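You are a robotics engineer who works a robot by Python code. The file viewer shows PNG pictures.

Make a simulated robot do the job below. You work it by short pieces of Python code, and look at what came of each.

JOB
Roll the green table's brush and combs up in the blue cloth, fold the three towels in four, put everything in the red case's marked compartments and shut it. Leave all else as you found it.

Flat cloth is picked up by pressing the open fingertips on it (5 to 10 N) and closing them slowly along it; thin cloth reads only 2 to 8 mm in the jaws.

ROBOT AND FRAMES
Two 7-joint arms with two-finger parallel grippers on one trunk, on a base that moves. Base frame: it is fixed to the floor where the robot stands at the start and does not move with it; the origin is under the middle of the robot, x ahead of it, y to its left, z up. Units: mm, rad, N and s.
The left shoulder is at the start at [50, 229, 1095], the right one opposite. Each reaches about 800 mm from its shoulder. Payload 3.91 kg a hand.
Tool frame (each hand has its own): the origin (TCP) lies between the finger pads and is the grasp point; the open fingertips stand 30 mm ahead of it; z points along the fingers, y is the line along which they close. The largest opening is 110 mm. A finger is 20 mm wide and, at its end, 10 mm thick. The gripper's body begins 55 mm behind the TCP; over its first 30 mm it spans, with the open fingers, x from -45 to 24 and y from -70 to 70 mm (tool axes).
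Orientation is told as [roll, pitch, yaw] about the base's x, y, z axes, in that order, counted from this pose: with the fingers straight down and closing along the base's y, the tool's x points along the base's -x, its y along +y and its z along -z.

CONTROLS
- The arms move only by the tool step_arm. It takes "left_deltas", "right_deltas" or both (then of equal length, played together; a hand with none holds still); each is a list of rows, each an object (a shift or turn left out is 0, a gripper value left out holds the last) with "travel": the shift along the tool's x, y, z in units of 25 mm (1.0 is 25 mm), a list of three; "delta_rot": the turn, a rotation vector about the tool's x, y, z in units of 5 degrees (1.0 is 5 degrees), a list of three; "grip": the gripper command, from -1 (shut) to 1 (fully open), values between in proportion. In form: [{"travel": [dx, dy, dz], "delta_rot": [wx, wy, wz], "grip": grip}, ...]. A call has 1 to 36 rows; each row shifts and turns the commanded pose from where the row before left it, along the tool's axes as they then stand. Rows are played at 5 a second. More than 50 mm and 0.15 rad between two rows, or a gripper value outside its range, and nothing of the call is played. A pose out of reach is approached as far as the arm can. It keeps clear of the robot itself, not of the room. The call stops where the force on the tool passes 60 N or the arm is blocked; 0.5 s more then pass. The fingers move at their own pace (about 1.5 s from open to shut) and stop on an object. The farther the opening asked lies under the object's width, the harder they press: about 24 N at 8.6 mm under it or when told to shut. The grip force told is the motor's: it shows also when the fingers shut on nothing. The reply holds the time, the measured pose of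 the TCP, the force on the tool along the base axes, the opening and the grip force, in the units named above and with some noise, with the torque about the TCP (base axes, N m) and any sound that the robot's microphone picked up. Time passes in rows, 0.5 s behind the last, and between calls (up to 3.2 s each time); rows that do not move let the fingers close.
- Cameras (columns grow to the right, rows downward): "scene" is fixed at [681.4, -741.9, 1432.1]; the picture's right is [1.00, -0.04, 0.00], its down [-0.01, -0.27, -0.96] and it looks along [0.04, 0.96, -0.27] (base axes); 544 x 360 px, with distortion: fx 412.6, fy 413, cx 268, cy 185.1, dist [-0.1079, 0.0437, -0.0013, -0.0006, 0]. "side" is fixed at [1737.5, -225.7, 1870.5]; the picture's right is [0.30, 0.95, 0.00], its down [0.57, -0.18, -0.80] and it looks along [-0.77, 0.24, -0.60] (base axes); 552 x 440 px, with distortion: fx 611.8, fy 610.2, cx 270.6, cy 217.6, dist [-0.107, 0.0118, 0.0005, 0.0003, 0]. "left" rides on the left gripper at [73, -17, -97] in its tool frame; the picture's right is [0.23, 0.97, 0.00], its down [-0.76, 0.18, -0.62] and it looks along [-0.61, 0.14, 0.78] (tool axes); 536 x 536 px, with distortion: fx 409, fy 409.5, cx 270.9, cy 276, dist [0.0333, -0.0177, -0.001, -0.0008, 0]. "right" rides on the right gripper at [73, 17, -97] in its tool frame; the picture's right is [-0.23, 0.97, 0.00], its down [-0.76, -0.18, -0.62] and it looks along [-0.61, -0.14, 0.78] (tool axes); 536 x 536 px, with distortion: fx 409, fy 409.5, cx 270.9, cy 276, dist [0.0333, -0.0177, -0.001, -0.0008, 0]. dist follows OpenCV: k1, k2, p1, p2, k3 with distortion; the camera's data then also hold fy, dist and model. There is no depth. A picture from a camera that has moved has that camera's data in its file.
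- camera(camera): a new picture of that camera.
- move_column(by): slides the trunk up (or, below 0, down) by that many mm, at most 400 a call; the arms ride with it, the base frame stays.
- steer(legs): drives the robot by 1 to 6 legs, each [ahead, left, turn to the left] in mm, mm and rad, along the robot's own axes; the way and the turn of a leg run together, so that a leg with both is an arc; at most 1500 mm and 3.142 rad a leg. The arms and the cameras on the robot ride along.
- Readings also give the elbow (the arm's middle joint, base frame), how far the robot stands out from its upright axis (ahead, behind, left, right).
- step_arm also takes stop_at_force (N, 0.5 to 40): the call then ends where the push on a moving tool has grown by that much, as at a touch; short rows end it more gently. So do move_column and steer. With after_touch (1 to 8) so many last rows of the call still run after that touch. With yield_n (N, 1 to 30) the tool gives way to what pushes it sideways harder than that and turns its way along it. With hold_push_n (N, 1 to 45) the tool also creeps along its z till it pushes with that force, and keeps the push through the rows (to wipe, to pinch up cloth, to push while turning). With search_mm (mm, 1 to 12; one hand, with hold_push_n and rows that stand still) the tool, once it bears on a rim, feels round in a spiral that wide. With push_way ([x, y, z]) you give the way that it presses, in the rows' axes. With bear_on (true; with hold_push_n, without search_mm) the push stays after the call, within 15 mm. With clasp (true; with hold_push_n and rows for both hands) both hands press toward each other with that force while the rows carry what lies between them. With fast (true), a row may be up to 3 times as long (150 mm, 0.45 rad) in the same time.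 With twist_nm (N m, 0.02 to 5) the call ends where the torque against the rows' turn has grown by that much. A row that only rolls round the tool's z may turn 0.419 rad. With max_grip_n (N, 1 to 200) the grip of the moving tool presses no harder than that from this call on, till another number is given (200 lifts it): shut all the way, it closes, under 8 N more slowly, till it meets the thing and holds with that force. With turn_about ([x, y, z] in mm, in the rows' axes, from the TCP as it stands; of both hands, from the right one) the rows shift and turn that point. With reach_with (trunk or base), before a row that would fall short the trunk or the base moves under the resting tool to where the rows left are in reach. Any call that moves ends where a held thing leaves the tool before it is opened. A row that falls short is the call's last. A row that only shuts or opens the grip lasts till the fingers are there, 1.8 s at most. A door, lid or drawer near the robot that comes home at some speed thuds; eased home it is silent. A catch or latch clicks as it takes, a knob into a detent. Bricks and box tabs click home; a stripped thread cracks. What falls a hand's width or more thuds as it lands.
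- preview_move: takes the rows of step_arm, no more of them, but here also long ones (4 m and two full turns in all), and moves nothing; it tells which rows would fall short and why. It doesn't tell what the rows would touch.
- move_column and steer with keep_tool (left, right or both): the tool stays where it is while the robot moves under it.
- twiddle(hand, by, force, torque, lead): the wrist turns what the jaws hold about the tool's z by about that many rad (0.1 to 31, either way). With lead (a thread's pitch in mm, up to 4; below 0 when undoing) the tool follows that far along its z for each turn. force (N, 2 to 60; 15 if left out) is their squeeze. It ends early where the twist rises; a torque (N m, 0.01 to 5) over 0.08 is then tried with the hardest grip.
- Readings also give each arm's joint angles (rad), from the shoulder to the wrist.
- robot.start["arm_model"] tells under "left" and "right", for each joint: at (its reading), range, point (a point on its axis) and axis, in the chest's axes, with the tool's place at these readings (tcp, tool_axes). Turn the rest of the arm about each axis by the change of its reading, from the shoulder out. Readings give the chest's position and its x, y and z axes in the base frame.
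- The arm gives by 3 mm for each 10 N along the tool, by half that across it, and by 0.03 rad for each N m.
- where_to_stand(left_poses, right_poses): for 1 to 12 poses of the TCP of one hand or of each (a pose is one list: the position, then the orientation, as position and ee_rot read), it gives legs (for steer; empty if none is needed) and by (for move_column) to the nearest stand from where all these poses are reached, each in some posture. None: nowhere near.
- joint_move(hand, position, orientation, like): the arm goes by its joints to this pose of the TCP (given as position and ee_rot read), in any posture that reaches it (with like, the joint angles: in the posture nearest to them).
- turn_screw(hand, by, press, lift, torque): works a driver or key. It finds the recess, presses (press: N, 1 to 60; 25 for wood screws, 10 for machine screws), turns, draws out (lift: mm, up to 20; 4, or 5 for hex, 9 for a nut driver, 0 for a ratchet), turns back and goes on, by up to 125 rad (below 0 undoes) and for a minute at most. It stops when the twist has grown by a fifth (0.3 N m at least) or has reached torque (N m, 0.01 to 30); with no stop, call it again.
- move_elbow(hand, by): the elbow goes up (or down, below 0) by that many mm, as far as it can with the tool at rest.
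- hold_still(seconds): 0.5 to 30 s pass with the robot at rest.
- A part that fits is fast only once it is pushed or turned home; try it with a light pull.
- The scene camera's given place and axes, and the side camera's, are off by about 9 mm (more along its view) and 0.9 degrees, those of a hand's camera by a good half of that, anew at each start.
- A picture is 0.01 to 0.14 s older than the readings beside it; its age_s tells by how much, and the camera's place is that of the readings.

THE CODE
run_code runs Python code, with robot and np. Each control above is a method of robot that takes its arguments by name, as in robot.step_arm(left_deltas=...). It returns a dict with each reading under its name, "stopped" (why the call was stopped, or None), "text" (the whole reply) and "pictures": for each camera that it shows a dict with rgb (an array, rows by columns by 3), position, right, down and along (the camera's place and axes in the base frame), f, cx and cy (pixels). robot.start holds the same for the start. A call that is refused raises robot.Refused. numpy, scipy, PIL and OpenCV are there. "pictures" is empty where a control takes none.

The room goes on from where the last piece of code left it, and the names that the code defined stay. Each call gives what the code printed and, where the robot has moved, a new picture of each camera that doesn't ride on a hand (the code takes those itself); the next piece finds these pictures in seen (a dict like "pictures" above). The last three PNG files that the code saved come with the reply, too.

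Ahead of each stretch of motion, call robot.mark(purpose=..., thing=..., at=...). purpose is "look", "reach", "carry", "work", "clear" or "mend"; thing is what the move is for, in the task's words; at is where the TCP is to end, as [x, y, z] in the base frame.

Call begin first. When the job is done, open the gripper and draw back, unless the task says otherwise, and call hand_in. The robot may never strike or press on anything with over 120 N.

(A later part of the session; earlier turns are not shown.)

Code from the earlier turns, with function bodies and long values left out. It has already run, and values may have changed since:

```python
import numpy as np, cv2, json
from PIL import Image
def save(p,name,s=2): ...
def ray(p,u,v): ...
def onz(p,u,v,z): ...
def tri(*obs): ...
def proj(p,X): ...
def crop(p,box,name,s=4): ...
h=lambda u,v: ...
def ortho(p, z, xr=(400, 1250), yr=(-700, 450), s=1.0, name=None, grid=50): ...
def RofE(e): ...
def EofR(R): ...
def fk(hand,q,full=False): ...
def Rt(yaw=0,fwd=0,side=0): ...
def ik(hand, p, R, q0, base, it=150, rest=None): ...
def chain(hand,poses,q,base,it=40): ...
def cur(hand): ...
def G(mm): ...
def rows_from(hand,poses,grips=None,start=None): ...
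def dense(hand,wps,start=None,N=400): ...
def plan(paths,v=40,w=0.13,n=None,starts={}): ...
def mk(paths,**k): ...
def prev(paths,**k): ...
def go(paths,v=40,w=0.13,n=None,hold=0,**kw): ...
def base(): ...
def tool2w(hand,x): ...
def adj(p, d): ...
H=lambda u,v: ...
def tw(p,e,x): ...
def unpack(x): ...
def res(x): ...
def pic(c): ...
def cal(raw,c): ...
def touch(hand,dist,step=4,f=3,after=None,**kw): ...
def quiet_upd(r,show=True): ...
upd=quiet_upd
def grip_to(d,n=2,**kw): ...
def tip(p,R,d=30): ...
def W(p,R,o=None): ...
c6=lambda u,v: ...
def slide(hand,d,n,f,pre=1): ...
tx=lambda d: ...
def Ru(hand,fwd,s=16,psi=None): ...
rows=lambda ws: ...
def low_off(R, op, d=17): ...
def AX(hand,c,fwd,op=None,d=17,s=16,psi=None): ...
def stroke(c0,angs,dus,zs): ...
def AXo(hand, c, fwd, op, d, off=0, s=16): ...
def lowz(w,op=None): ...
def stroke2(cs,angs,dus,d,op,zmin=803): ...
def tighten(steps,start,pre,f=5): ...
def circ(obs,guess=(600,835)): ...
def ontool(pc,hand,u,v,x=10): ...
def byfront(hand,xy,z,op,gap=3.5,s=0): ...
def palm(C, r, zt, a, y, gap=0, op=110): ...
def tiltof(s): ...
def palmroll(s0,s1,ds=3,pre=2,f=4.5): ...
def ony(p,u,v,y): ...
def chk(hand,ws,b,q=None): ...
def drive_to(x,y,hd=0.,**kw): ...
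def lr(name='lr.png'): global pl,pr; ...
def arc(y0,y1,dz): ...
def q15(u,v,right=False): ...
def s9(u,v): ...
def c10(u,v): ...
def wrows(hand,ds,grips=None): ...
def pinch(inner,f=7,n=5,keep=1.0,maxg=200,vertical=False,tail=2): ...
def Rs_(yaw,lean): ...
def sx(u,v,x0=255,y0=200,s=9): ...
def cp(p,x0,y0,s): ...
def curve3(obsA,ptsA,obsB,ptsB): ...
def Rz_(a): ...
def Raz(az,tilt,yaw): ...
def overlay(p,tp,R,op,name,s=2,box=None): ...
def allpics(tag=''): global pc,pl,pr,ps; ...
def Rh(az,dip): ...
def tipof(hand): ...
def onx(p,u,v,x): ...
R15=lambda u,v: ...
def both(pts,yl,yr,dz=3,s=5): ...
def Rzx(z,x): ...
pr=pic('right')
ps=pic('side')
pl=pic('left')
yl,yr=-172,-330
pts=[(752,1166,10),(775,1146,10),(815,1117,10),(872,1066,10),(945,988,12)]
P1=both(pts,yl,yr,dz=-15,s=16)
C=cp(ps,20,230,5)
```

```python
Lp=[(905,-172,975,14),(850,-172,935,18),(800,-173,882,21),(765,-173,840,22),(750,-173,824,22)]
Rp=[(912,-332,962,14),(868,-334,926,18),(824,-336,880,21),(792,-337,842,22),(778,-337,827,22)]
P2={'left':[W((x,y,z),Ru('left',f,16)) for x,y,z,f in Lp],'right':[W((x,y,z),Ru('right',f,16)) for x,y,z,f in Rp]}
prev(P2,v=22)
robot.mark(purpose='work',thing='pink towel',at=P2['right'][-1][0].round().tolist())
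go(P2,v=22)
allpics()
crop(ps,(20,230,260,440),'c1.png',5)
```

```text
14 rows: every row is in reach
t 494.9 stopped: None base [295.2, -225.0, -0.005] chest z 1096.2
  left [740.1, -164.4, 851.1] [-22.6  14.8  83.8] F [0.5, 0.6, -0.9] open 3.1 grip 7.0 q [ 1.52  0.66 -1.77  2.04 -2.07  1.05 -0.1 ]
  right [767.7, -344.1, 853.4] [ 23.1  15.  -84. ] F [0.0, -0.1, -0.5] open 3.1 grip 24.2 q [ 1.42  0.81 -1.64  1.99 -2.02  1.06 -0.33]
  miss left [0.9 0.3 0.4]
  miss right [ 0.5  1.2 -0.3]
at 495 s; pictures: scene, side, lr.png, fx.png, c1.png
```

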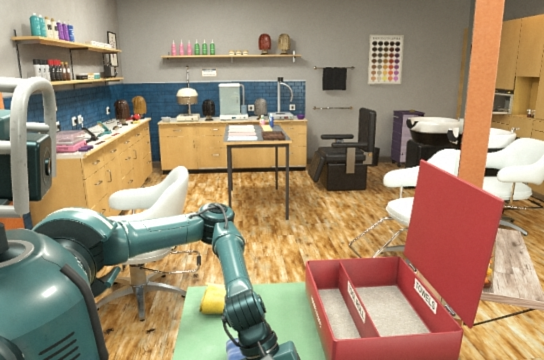

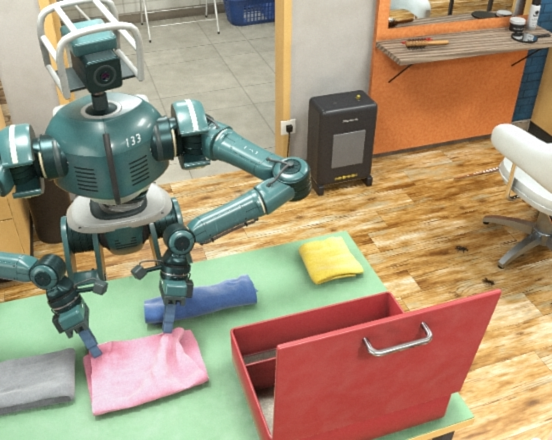

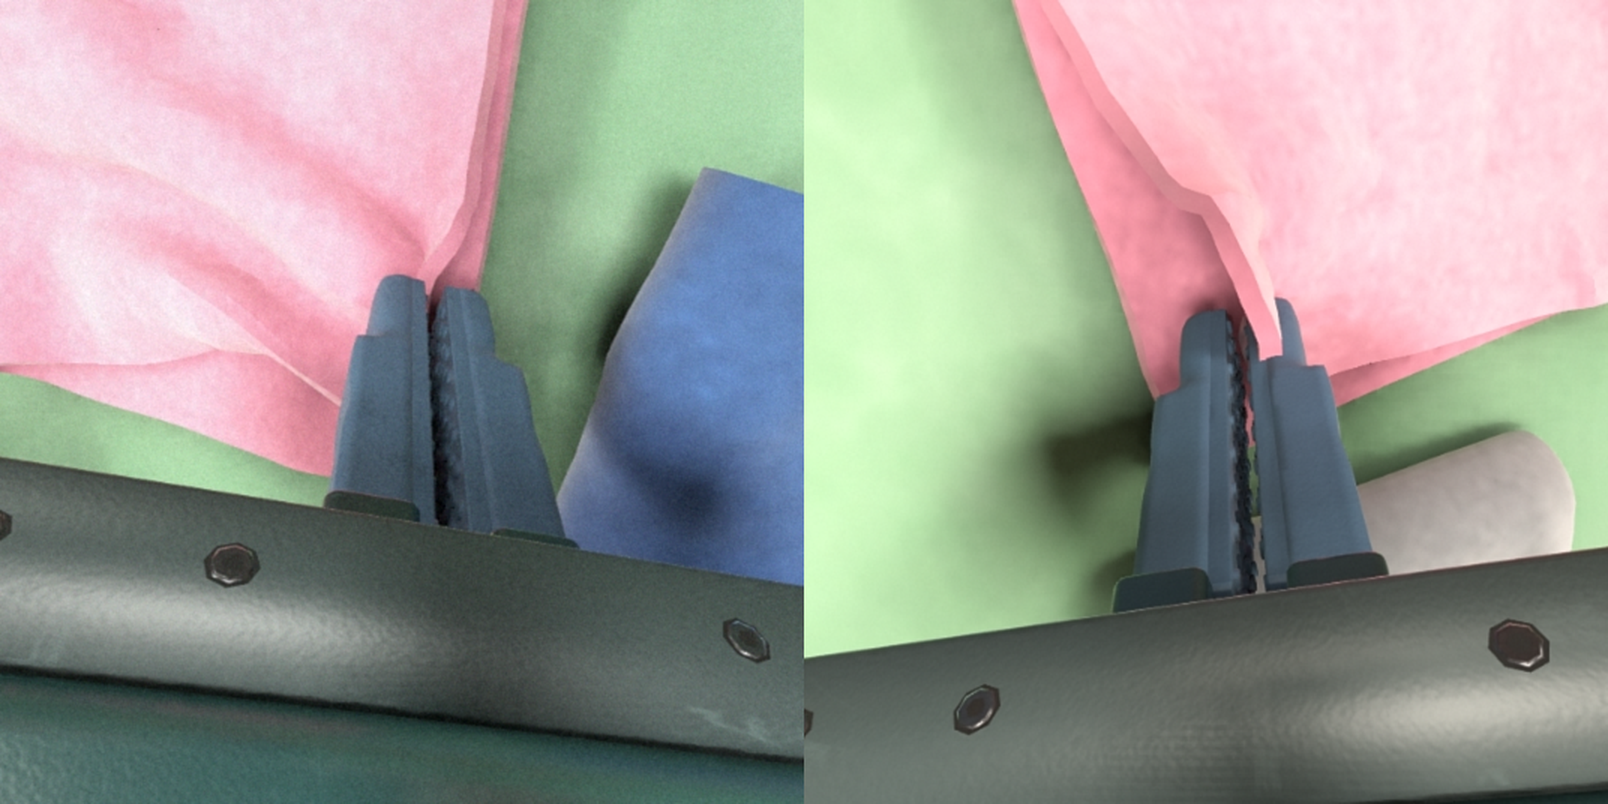

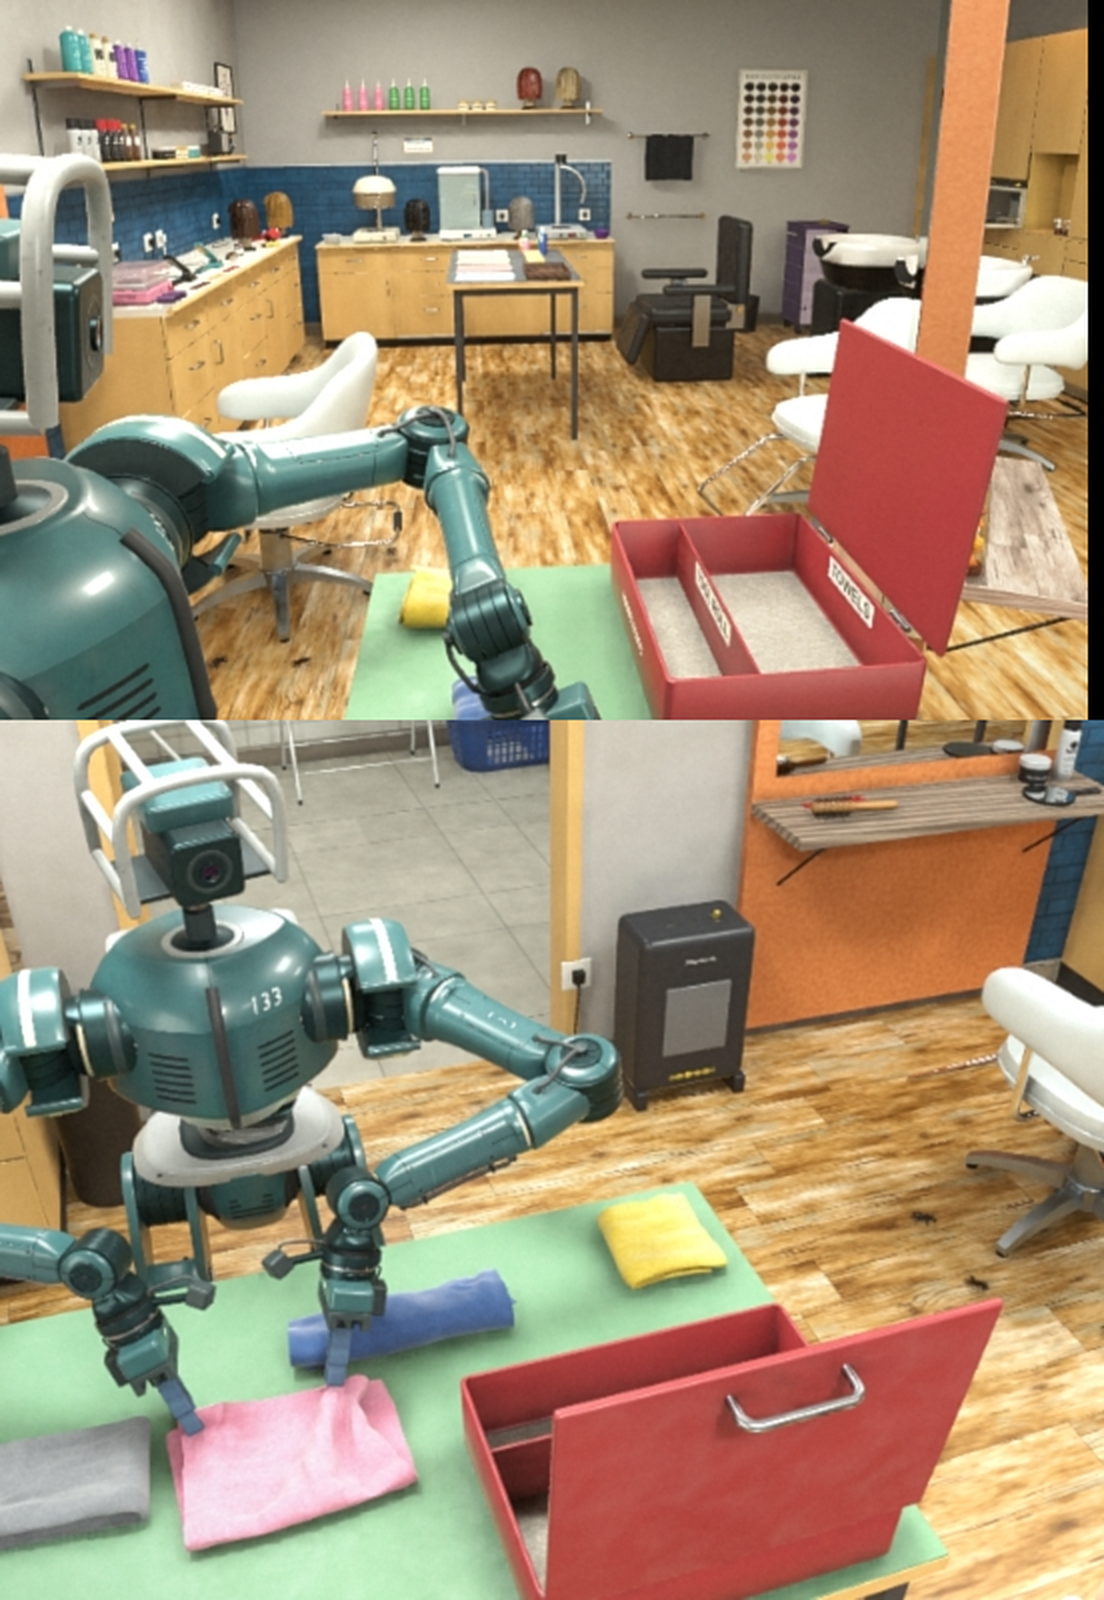

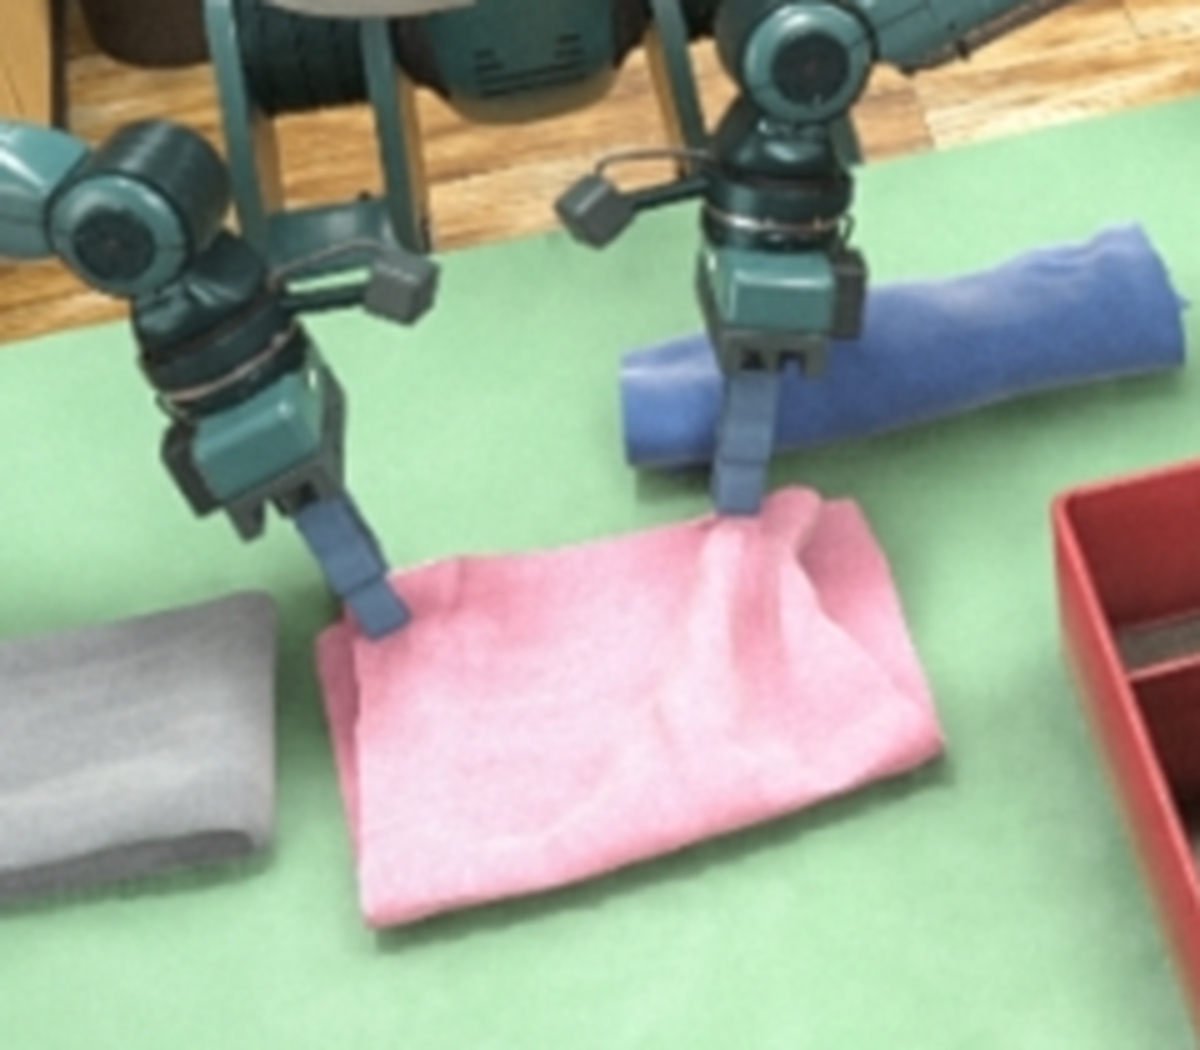

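```python
crop(ps,(145,310,225,395),'c1.png',12)
im=ps['rgb'][310:395,145:225].astype(float)
g=im[:,:,1];g=(g-g.min())/(g.max()-g.min())
Image.fromarray((g*255).astype(np.uint8)).resize((960,1020),Image.BICUBIC).save('c2.png')
ortho(pl,808,(680,960),(-300,-60),3,'o1.png')
C=cp(ps,20,230,5)
for uv in [(800,488),(820,497),(800,555),(830,615),(900,690),(853,500),(940,745)]:
    print(uv,[onz(*C(*uv),z).round() for z in (808,825,840)])
for uv in [(340,403),(262,353),(225,353),(150,366),(20,368),(330,473),(425,262)]:
    print('L',uv,[onz(pl,*q15(*uv),z).round() for z in (808,825,840)])
```

```text
(800, 488) [array([ 734., -146.,  808.]), array([ 750., -147.,  825.]), array([ 764., -148.,  840.])]
(820, 497) [array([ 743., -138.,  808.]), array([ 759., -140.,  825.]), array([ 773., -141.,  840.])]
(800, 555) [array([ 775., -154.,  808.]), array([ 791., -155.,  825.]), array([ 804., -156.,  840.])]
(830, 615) [array([ 814., -147.,  808.]), array([ 829., -149.,  825.]), array([ 842., -150.,  840.])]
(900, 690) [array([ 866., -126.,  808.]), array([ 879., -128.,  825.]), array([ 892., -129.,  840.])]
(853, 500) [array([ 749., -124.,  808.]), array([ 765., -125.,  825.]), array([ 779., -127.,  840.])]
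(940, 745) [array([ 900., -116.,  808.]), array([ 913., -118.,  825.]), array([ 925., -119.,  840.])]
L (340, 403) [array([ 773., -139.,  808.]), array([ 766., -147.,  825.]), array([ 761., -153.,  840.])]
L (262, 353) [array([ 799., -146.,  808.]), array([ 790., -153.,  825.]), array([ 782., -158.,  840.])]
L (225, 353) [array([ 811., -143.,  808.]), array([ 800., -149.,  825.]), array([ 791., -155.,  840.])]
L (150, 366) [array([ 836., -131.,  808.]), array([ 823., -139.,  825.]), array([ 811., -146.,  840.])]
L (20, 368) [array([ 886., -114.,  808.]), array([ 868., -124.,  825.]), array([ 851., -133.,  840.])]
L (330, 473) [array([ 771., -117.,  808.]), array([ 765., -127.,  825.]), array([ 760., -135.,  840.])]
L (425, 262) [array([ 758., -183.,  808.]), array([ 753., -186.,  825.]), array([ 749., -188.,  840.])]
at 495 s; pictures: c1.png, c2.png, o1.png
```

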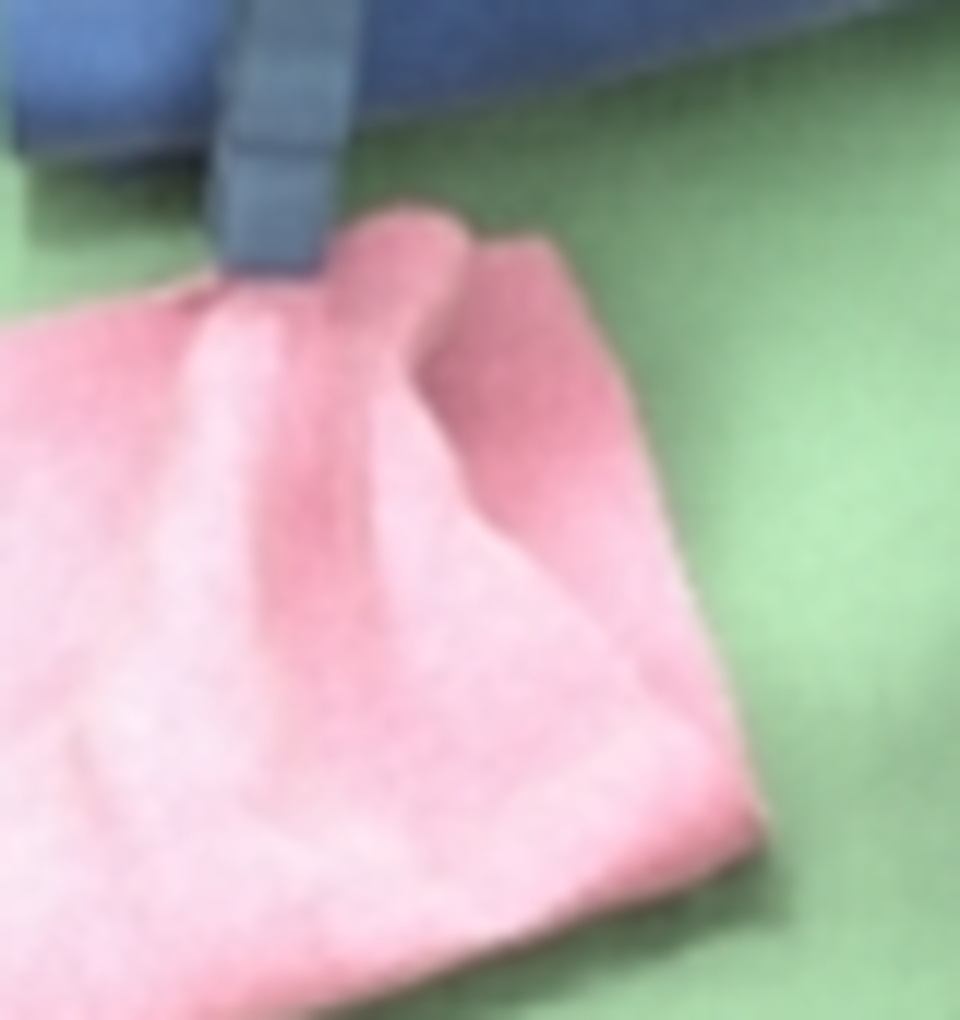

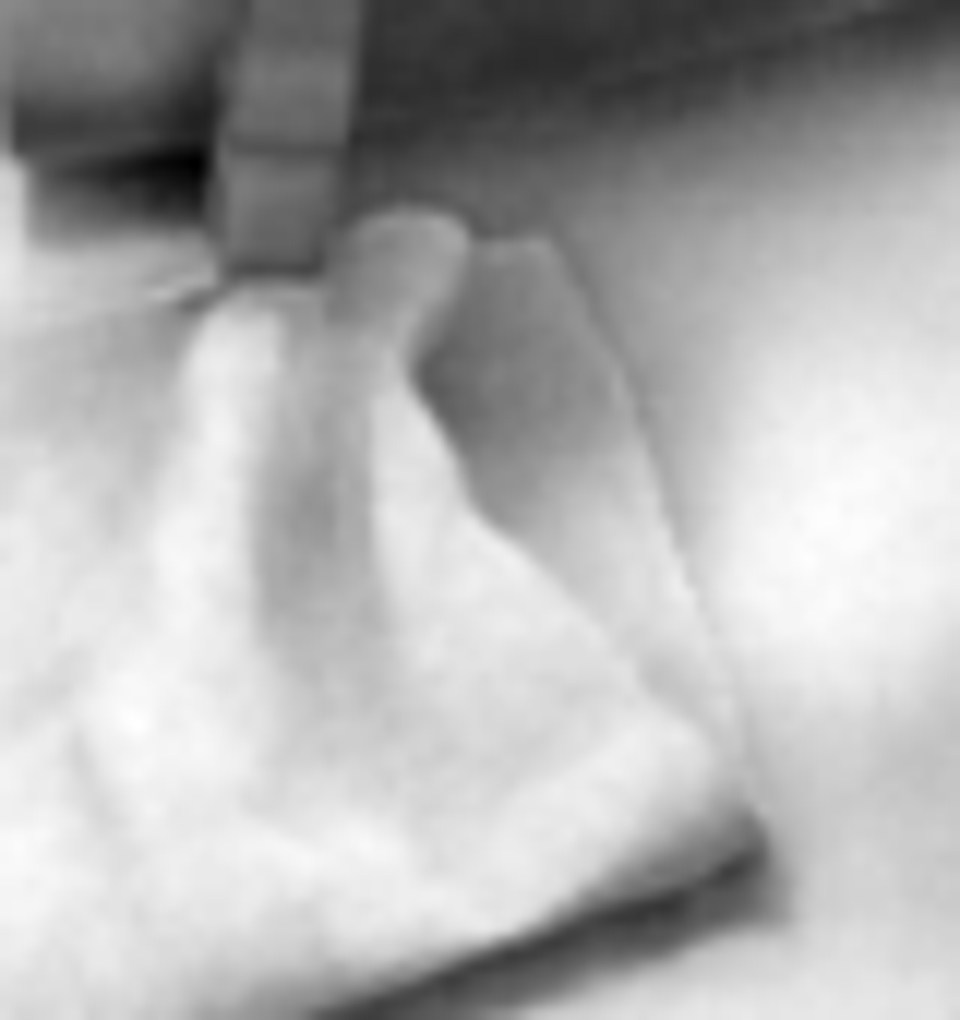

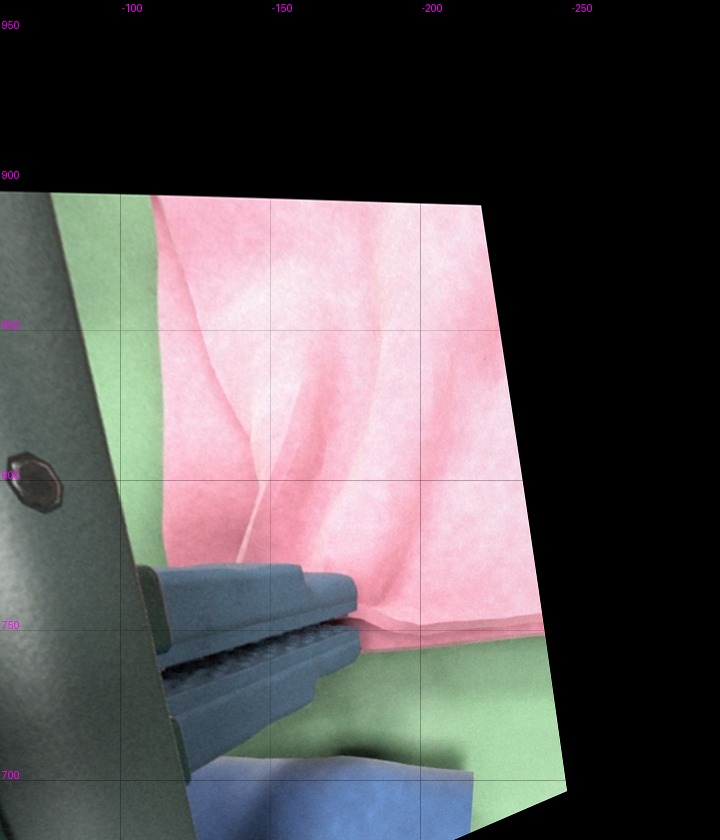

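```python
robot.mark(purpose='clear',thing='pink towel',at=[735,-165,900])
A={'left':[W((750,-173,824),Ru('left',22,16),26),W((749,-173,825),Ru('left',22,16),26),W((738,-168,850),Ru('left',22,16),30),W((725,-155,900),Ru('left',18,16),40)],
   'right':[W((778,-337,827),Ru('right',22,16),26),W((776,-337,828),Ru('right',22,16),26),W((757,-341,852),Ru('right',22,16),30),W((750,-345,900),Ru('right',18,16),40)]}
a={}
for hh in A:
    a[hh+'_deltas']=[{'grip':G(26)},{},{}]
upd(robot.step_arm(**a),False)
A2={hh:A[hh][2:] for hh in A}
A2['left']+= [W((690,-40,990),Ru('left',5,10),58)]
A2['right']+=[W((805,-215,935),Ru('right',3,10),58)]
prev(A2,v=35)
go(A2,v=35)
allpics()
crop(ps,(60,290,260,440),'c1.png',6)
```

```text
8 rows: every row is in reach
t 498.3 stopped: None base [295.2, -225.1, -0.005] chest z 1094.5
  left [686.9, -33.8, 1019.6] [-5.4 10.  89. ] F [0.0, 0.0, -0.6] open 57.7 grip 0.1 q [ 1.87  1.01 -1.53  2.09 -1.29  1.55 -0.48]
  right [803.6, -219.7, 964.7] [  2.9  10.  -89.2] F [0.0, -0.3, -0.3] open 58.2 grip 0.1 q [ 1.66  0.25 -1.52  1.38 -1.47  1.48 -0.45]
  miss left [-0.5  1.   0.2]
  miss right [0.1 0.5 0.2]
at 498 s; pictures: scene, side, lr.png, fx.png, c1.png
```

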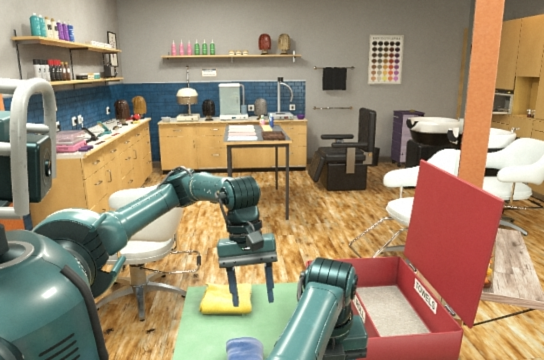

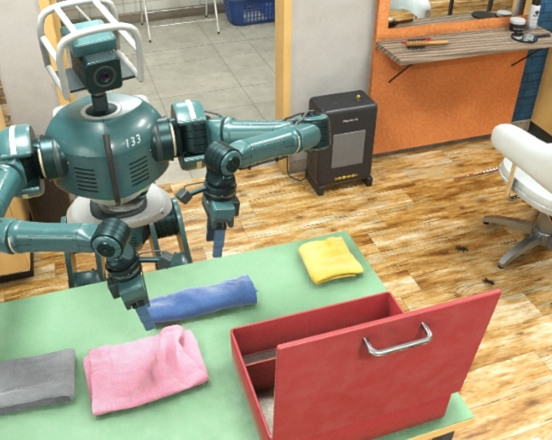

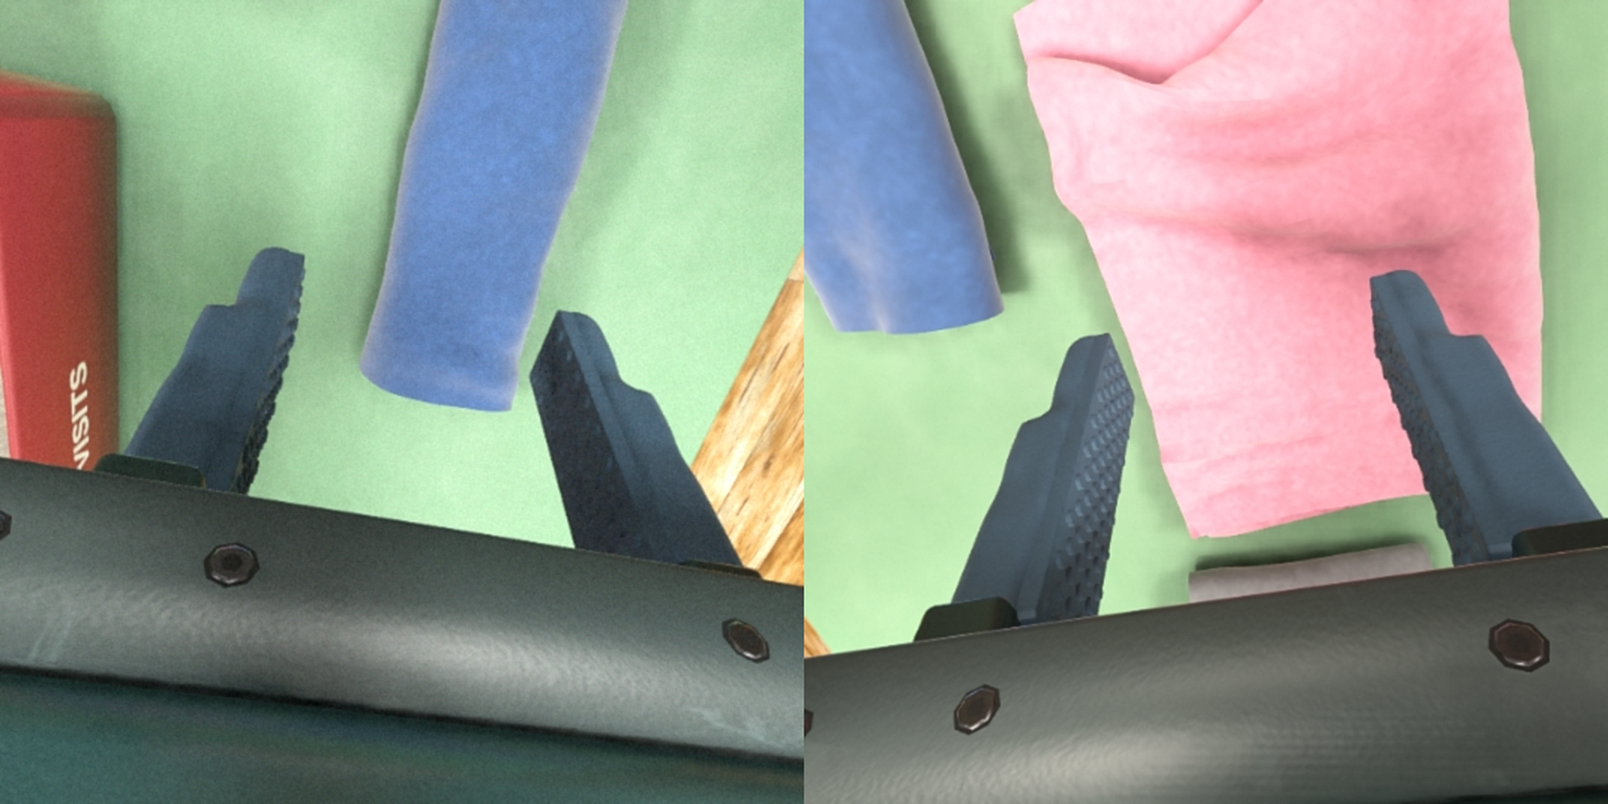

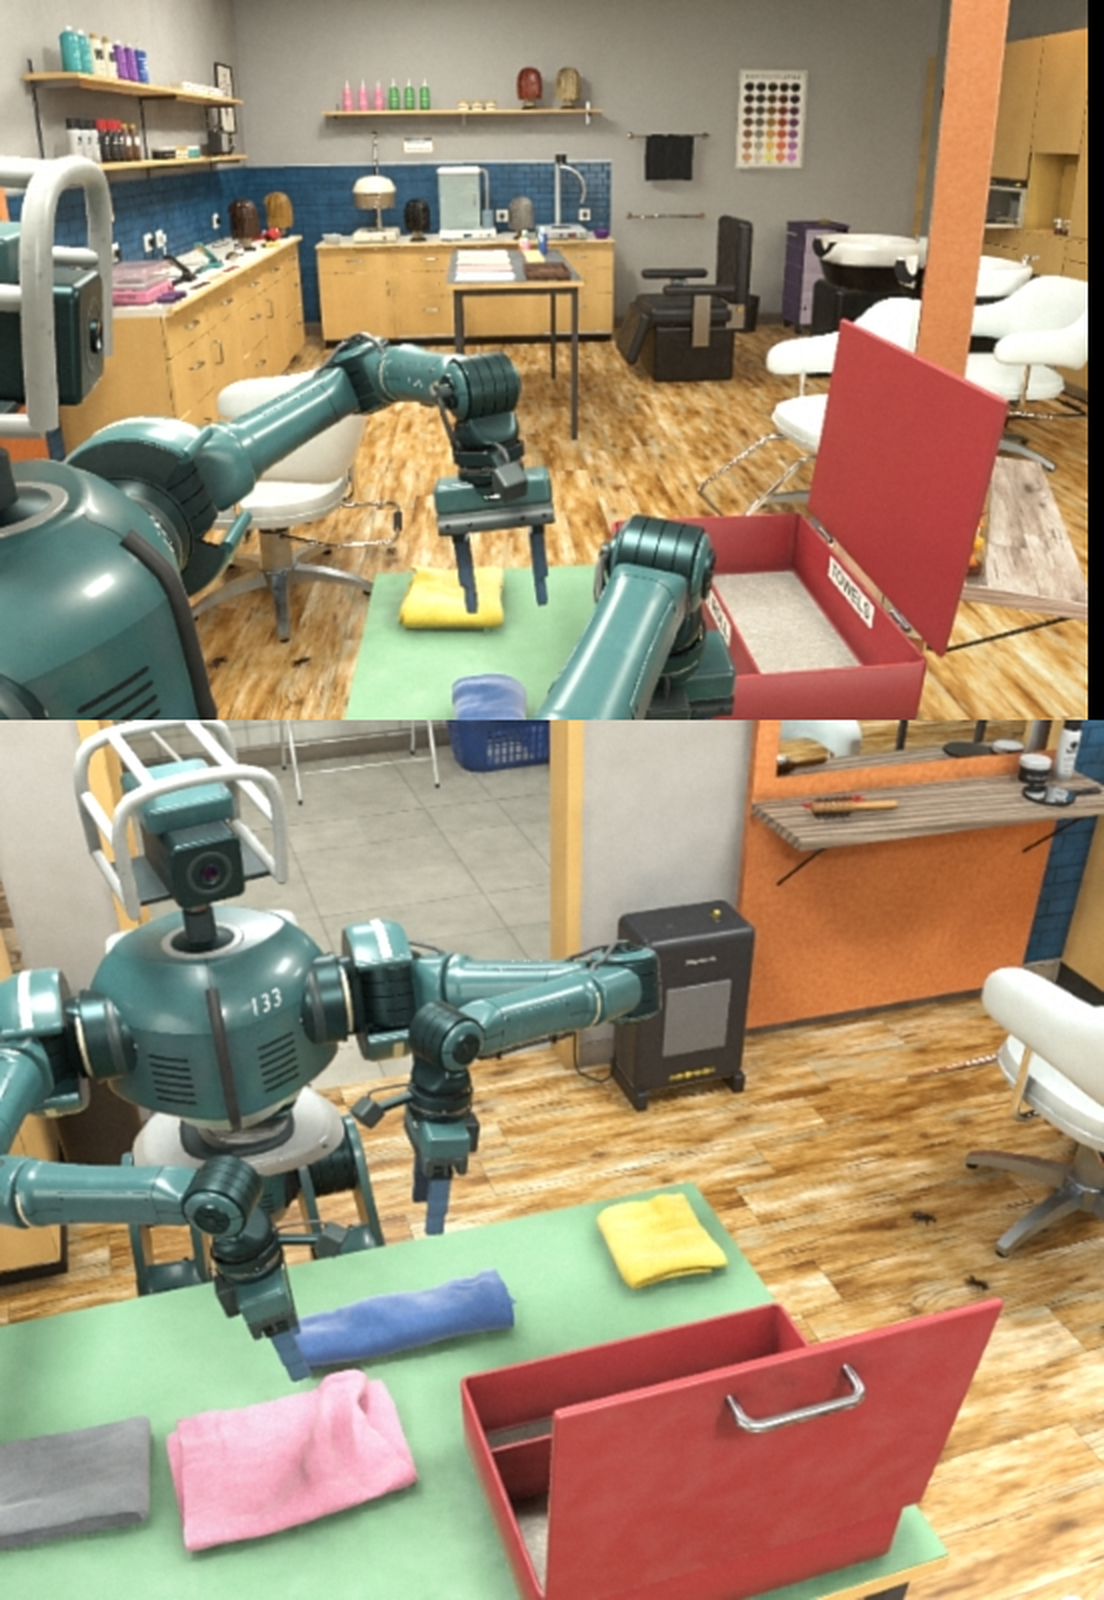

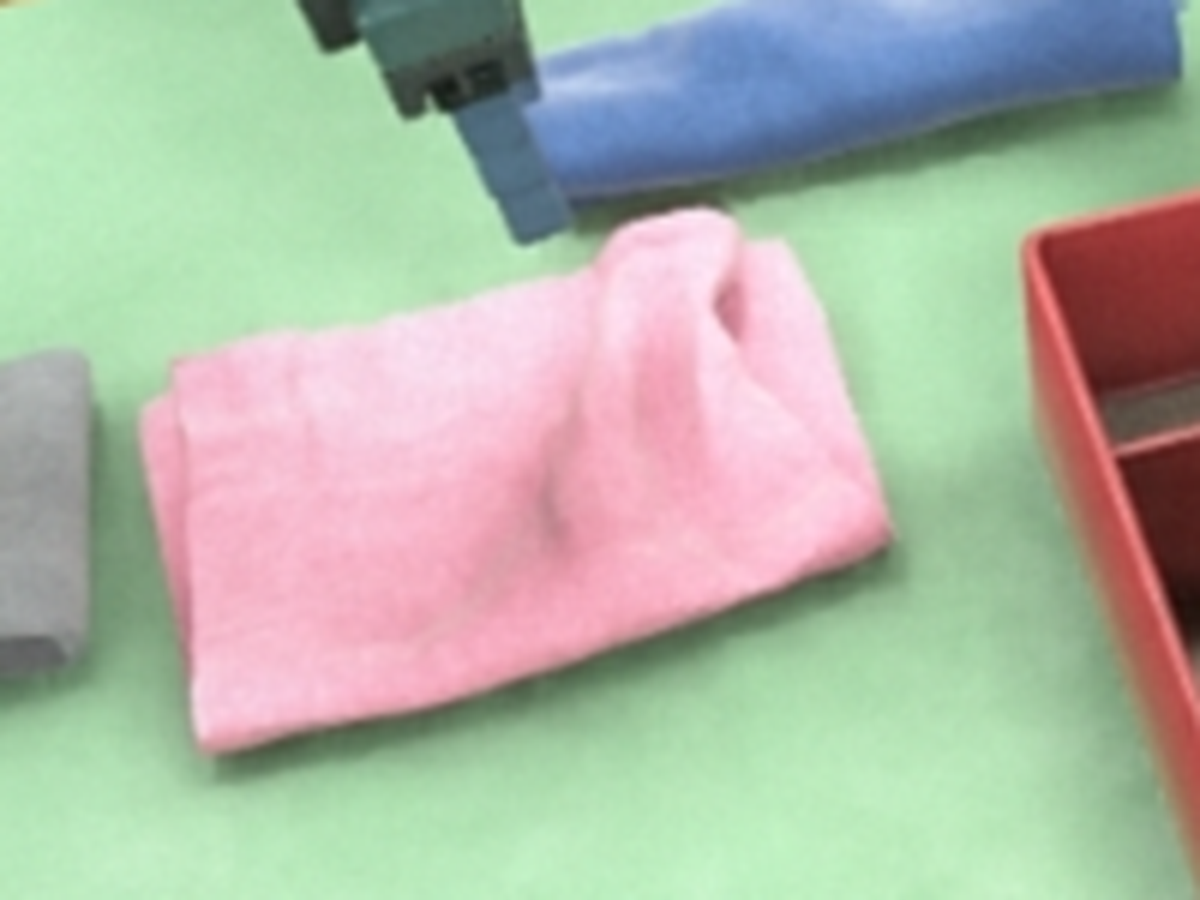

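```python
crop(pr,(120,0,400,210),'c1.png',4)
crop(ps,(145,310,225,395),'c2.png',12)
ortho(pr,810,(690,960),(-400,-80),3,'o1.png')
C=cp(ps,60,290,6)
print('edge kink',tri(C(714,305),R15(1163,82)))
print('corner',tri(C(738,225),R15(1014,17)),tri(C(738,225),R15(1030,58)),tri(C(700,208),R15(1030,58)),tri(C(615,232),R15(1057,192)),tri(C(595,268),R15(1083,222)))
```

```text
edge kink (array([ 794.1, -157.8,  830.1]), [0.5, 0.5])
corner (array([ 751.6, -135.2,  825.9]), [5.6, 5.6]) (array([ 751.6, -141. ,  824.6]), [0.4, 0.4]) (array([ 756.3, -148.7,  843.8]), [5.7, 5.7]) (array([ 746.7, -185.2,  829.7]), [1.7, 1.7]) (array([ 750.1, -197.2,  816.8]), [0.4, 0.4])
at 498 s; pictures: c1.png, c2.png, o1.png
```

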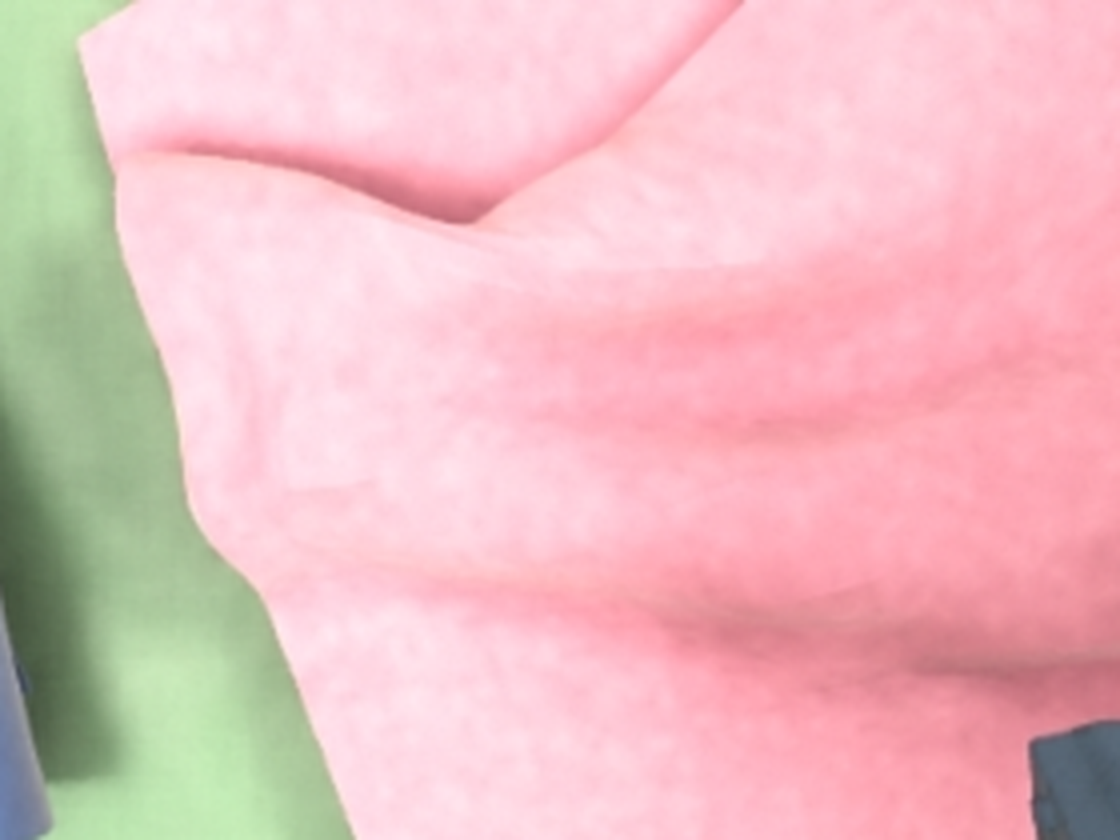

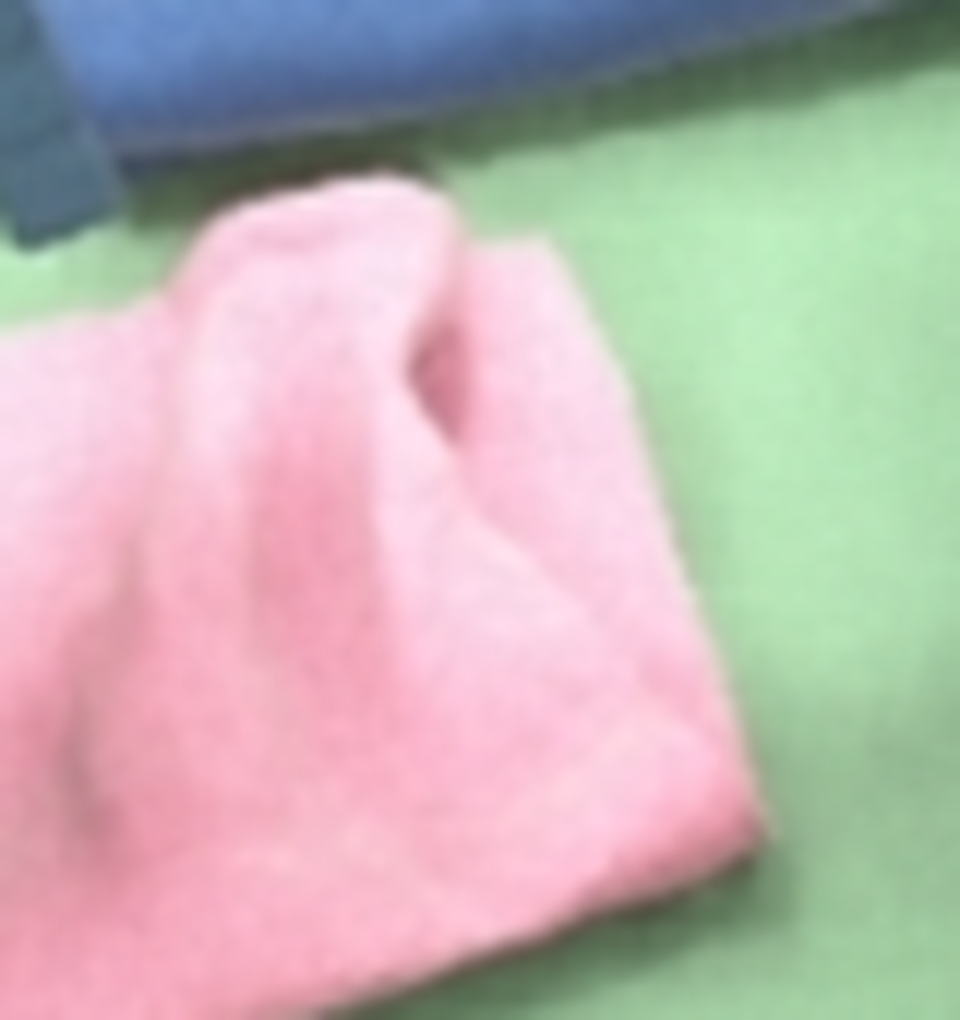

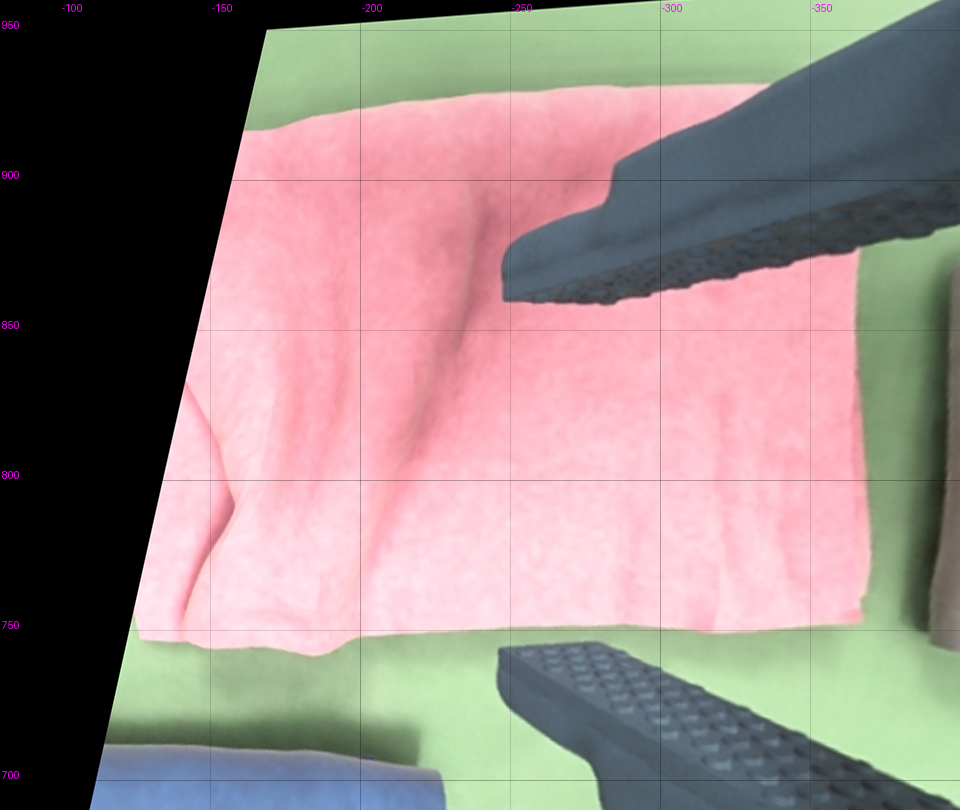

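```python
Rs=Ru('right',0,8)
A={'right':[W((822,-210,870),Rs,58),W((824,-197,828),Rs,58),W((824,-172,818.5),Rs,58),W((824,-138,817.5),Rs,58)]}
robot.mark(purpose='reach',thing='pink towel',at=A['right'][-1][0].round().tolist())
go(A,v=14,hold=1)
allpics()
crop(ps,(60,290,260,440),'c1.png',6)
```

```text
t 501.4 stopped: None base [295.2, -225.0, -0.005] chest z 1094.5
  left [686.9, -33.9, 1019.3] [-5.4 10.  89.1] F [0.0, 0.0, -0.5] open 57.7 grip 0.0 q [ 1.87  1.01 -1.53  2.09 -1.29  1.55 -0.48]
  right [824.3, -142.4, 847.0] [ -0.1   7.9 -90. ] F [0.1, -0.8, 0.1] open 58.2 grip 0.1 q [ 1.47 -0.08 -1.62  0.94 -1.55  1.36 -0.56]
  miss right [ 0.3 -0.2 -0.2]
at 501 s; pictures: scene, side, lr.png, fx.png, c1.png
```

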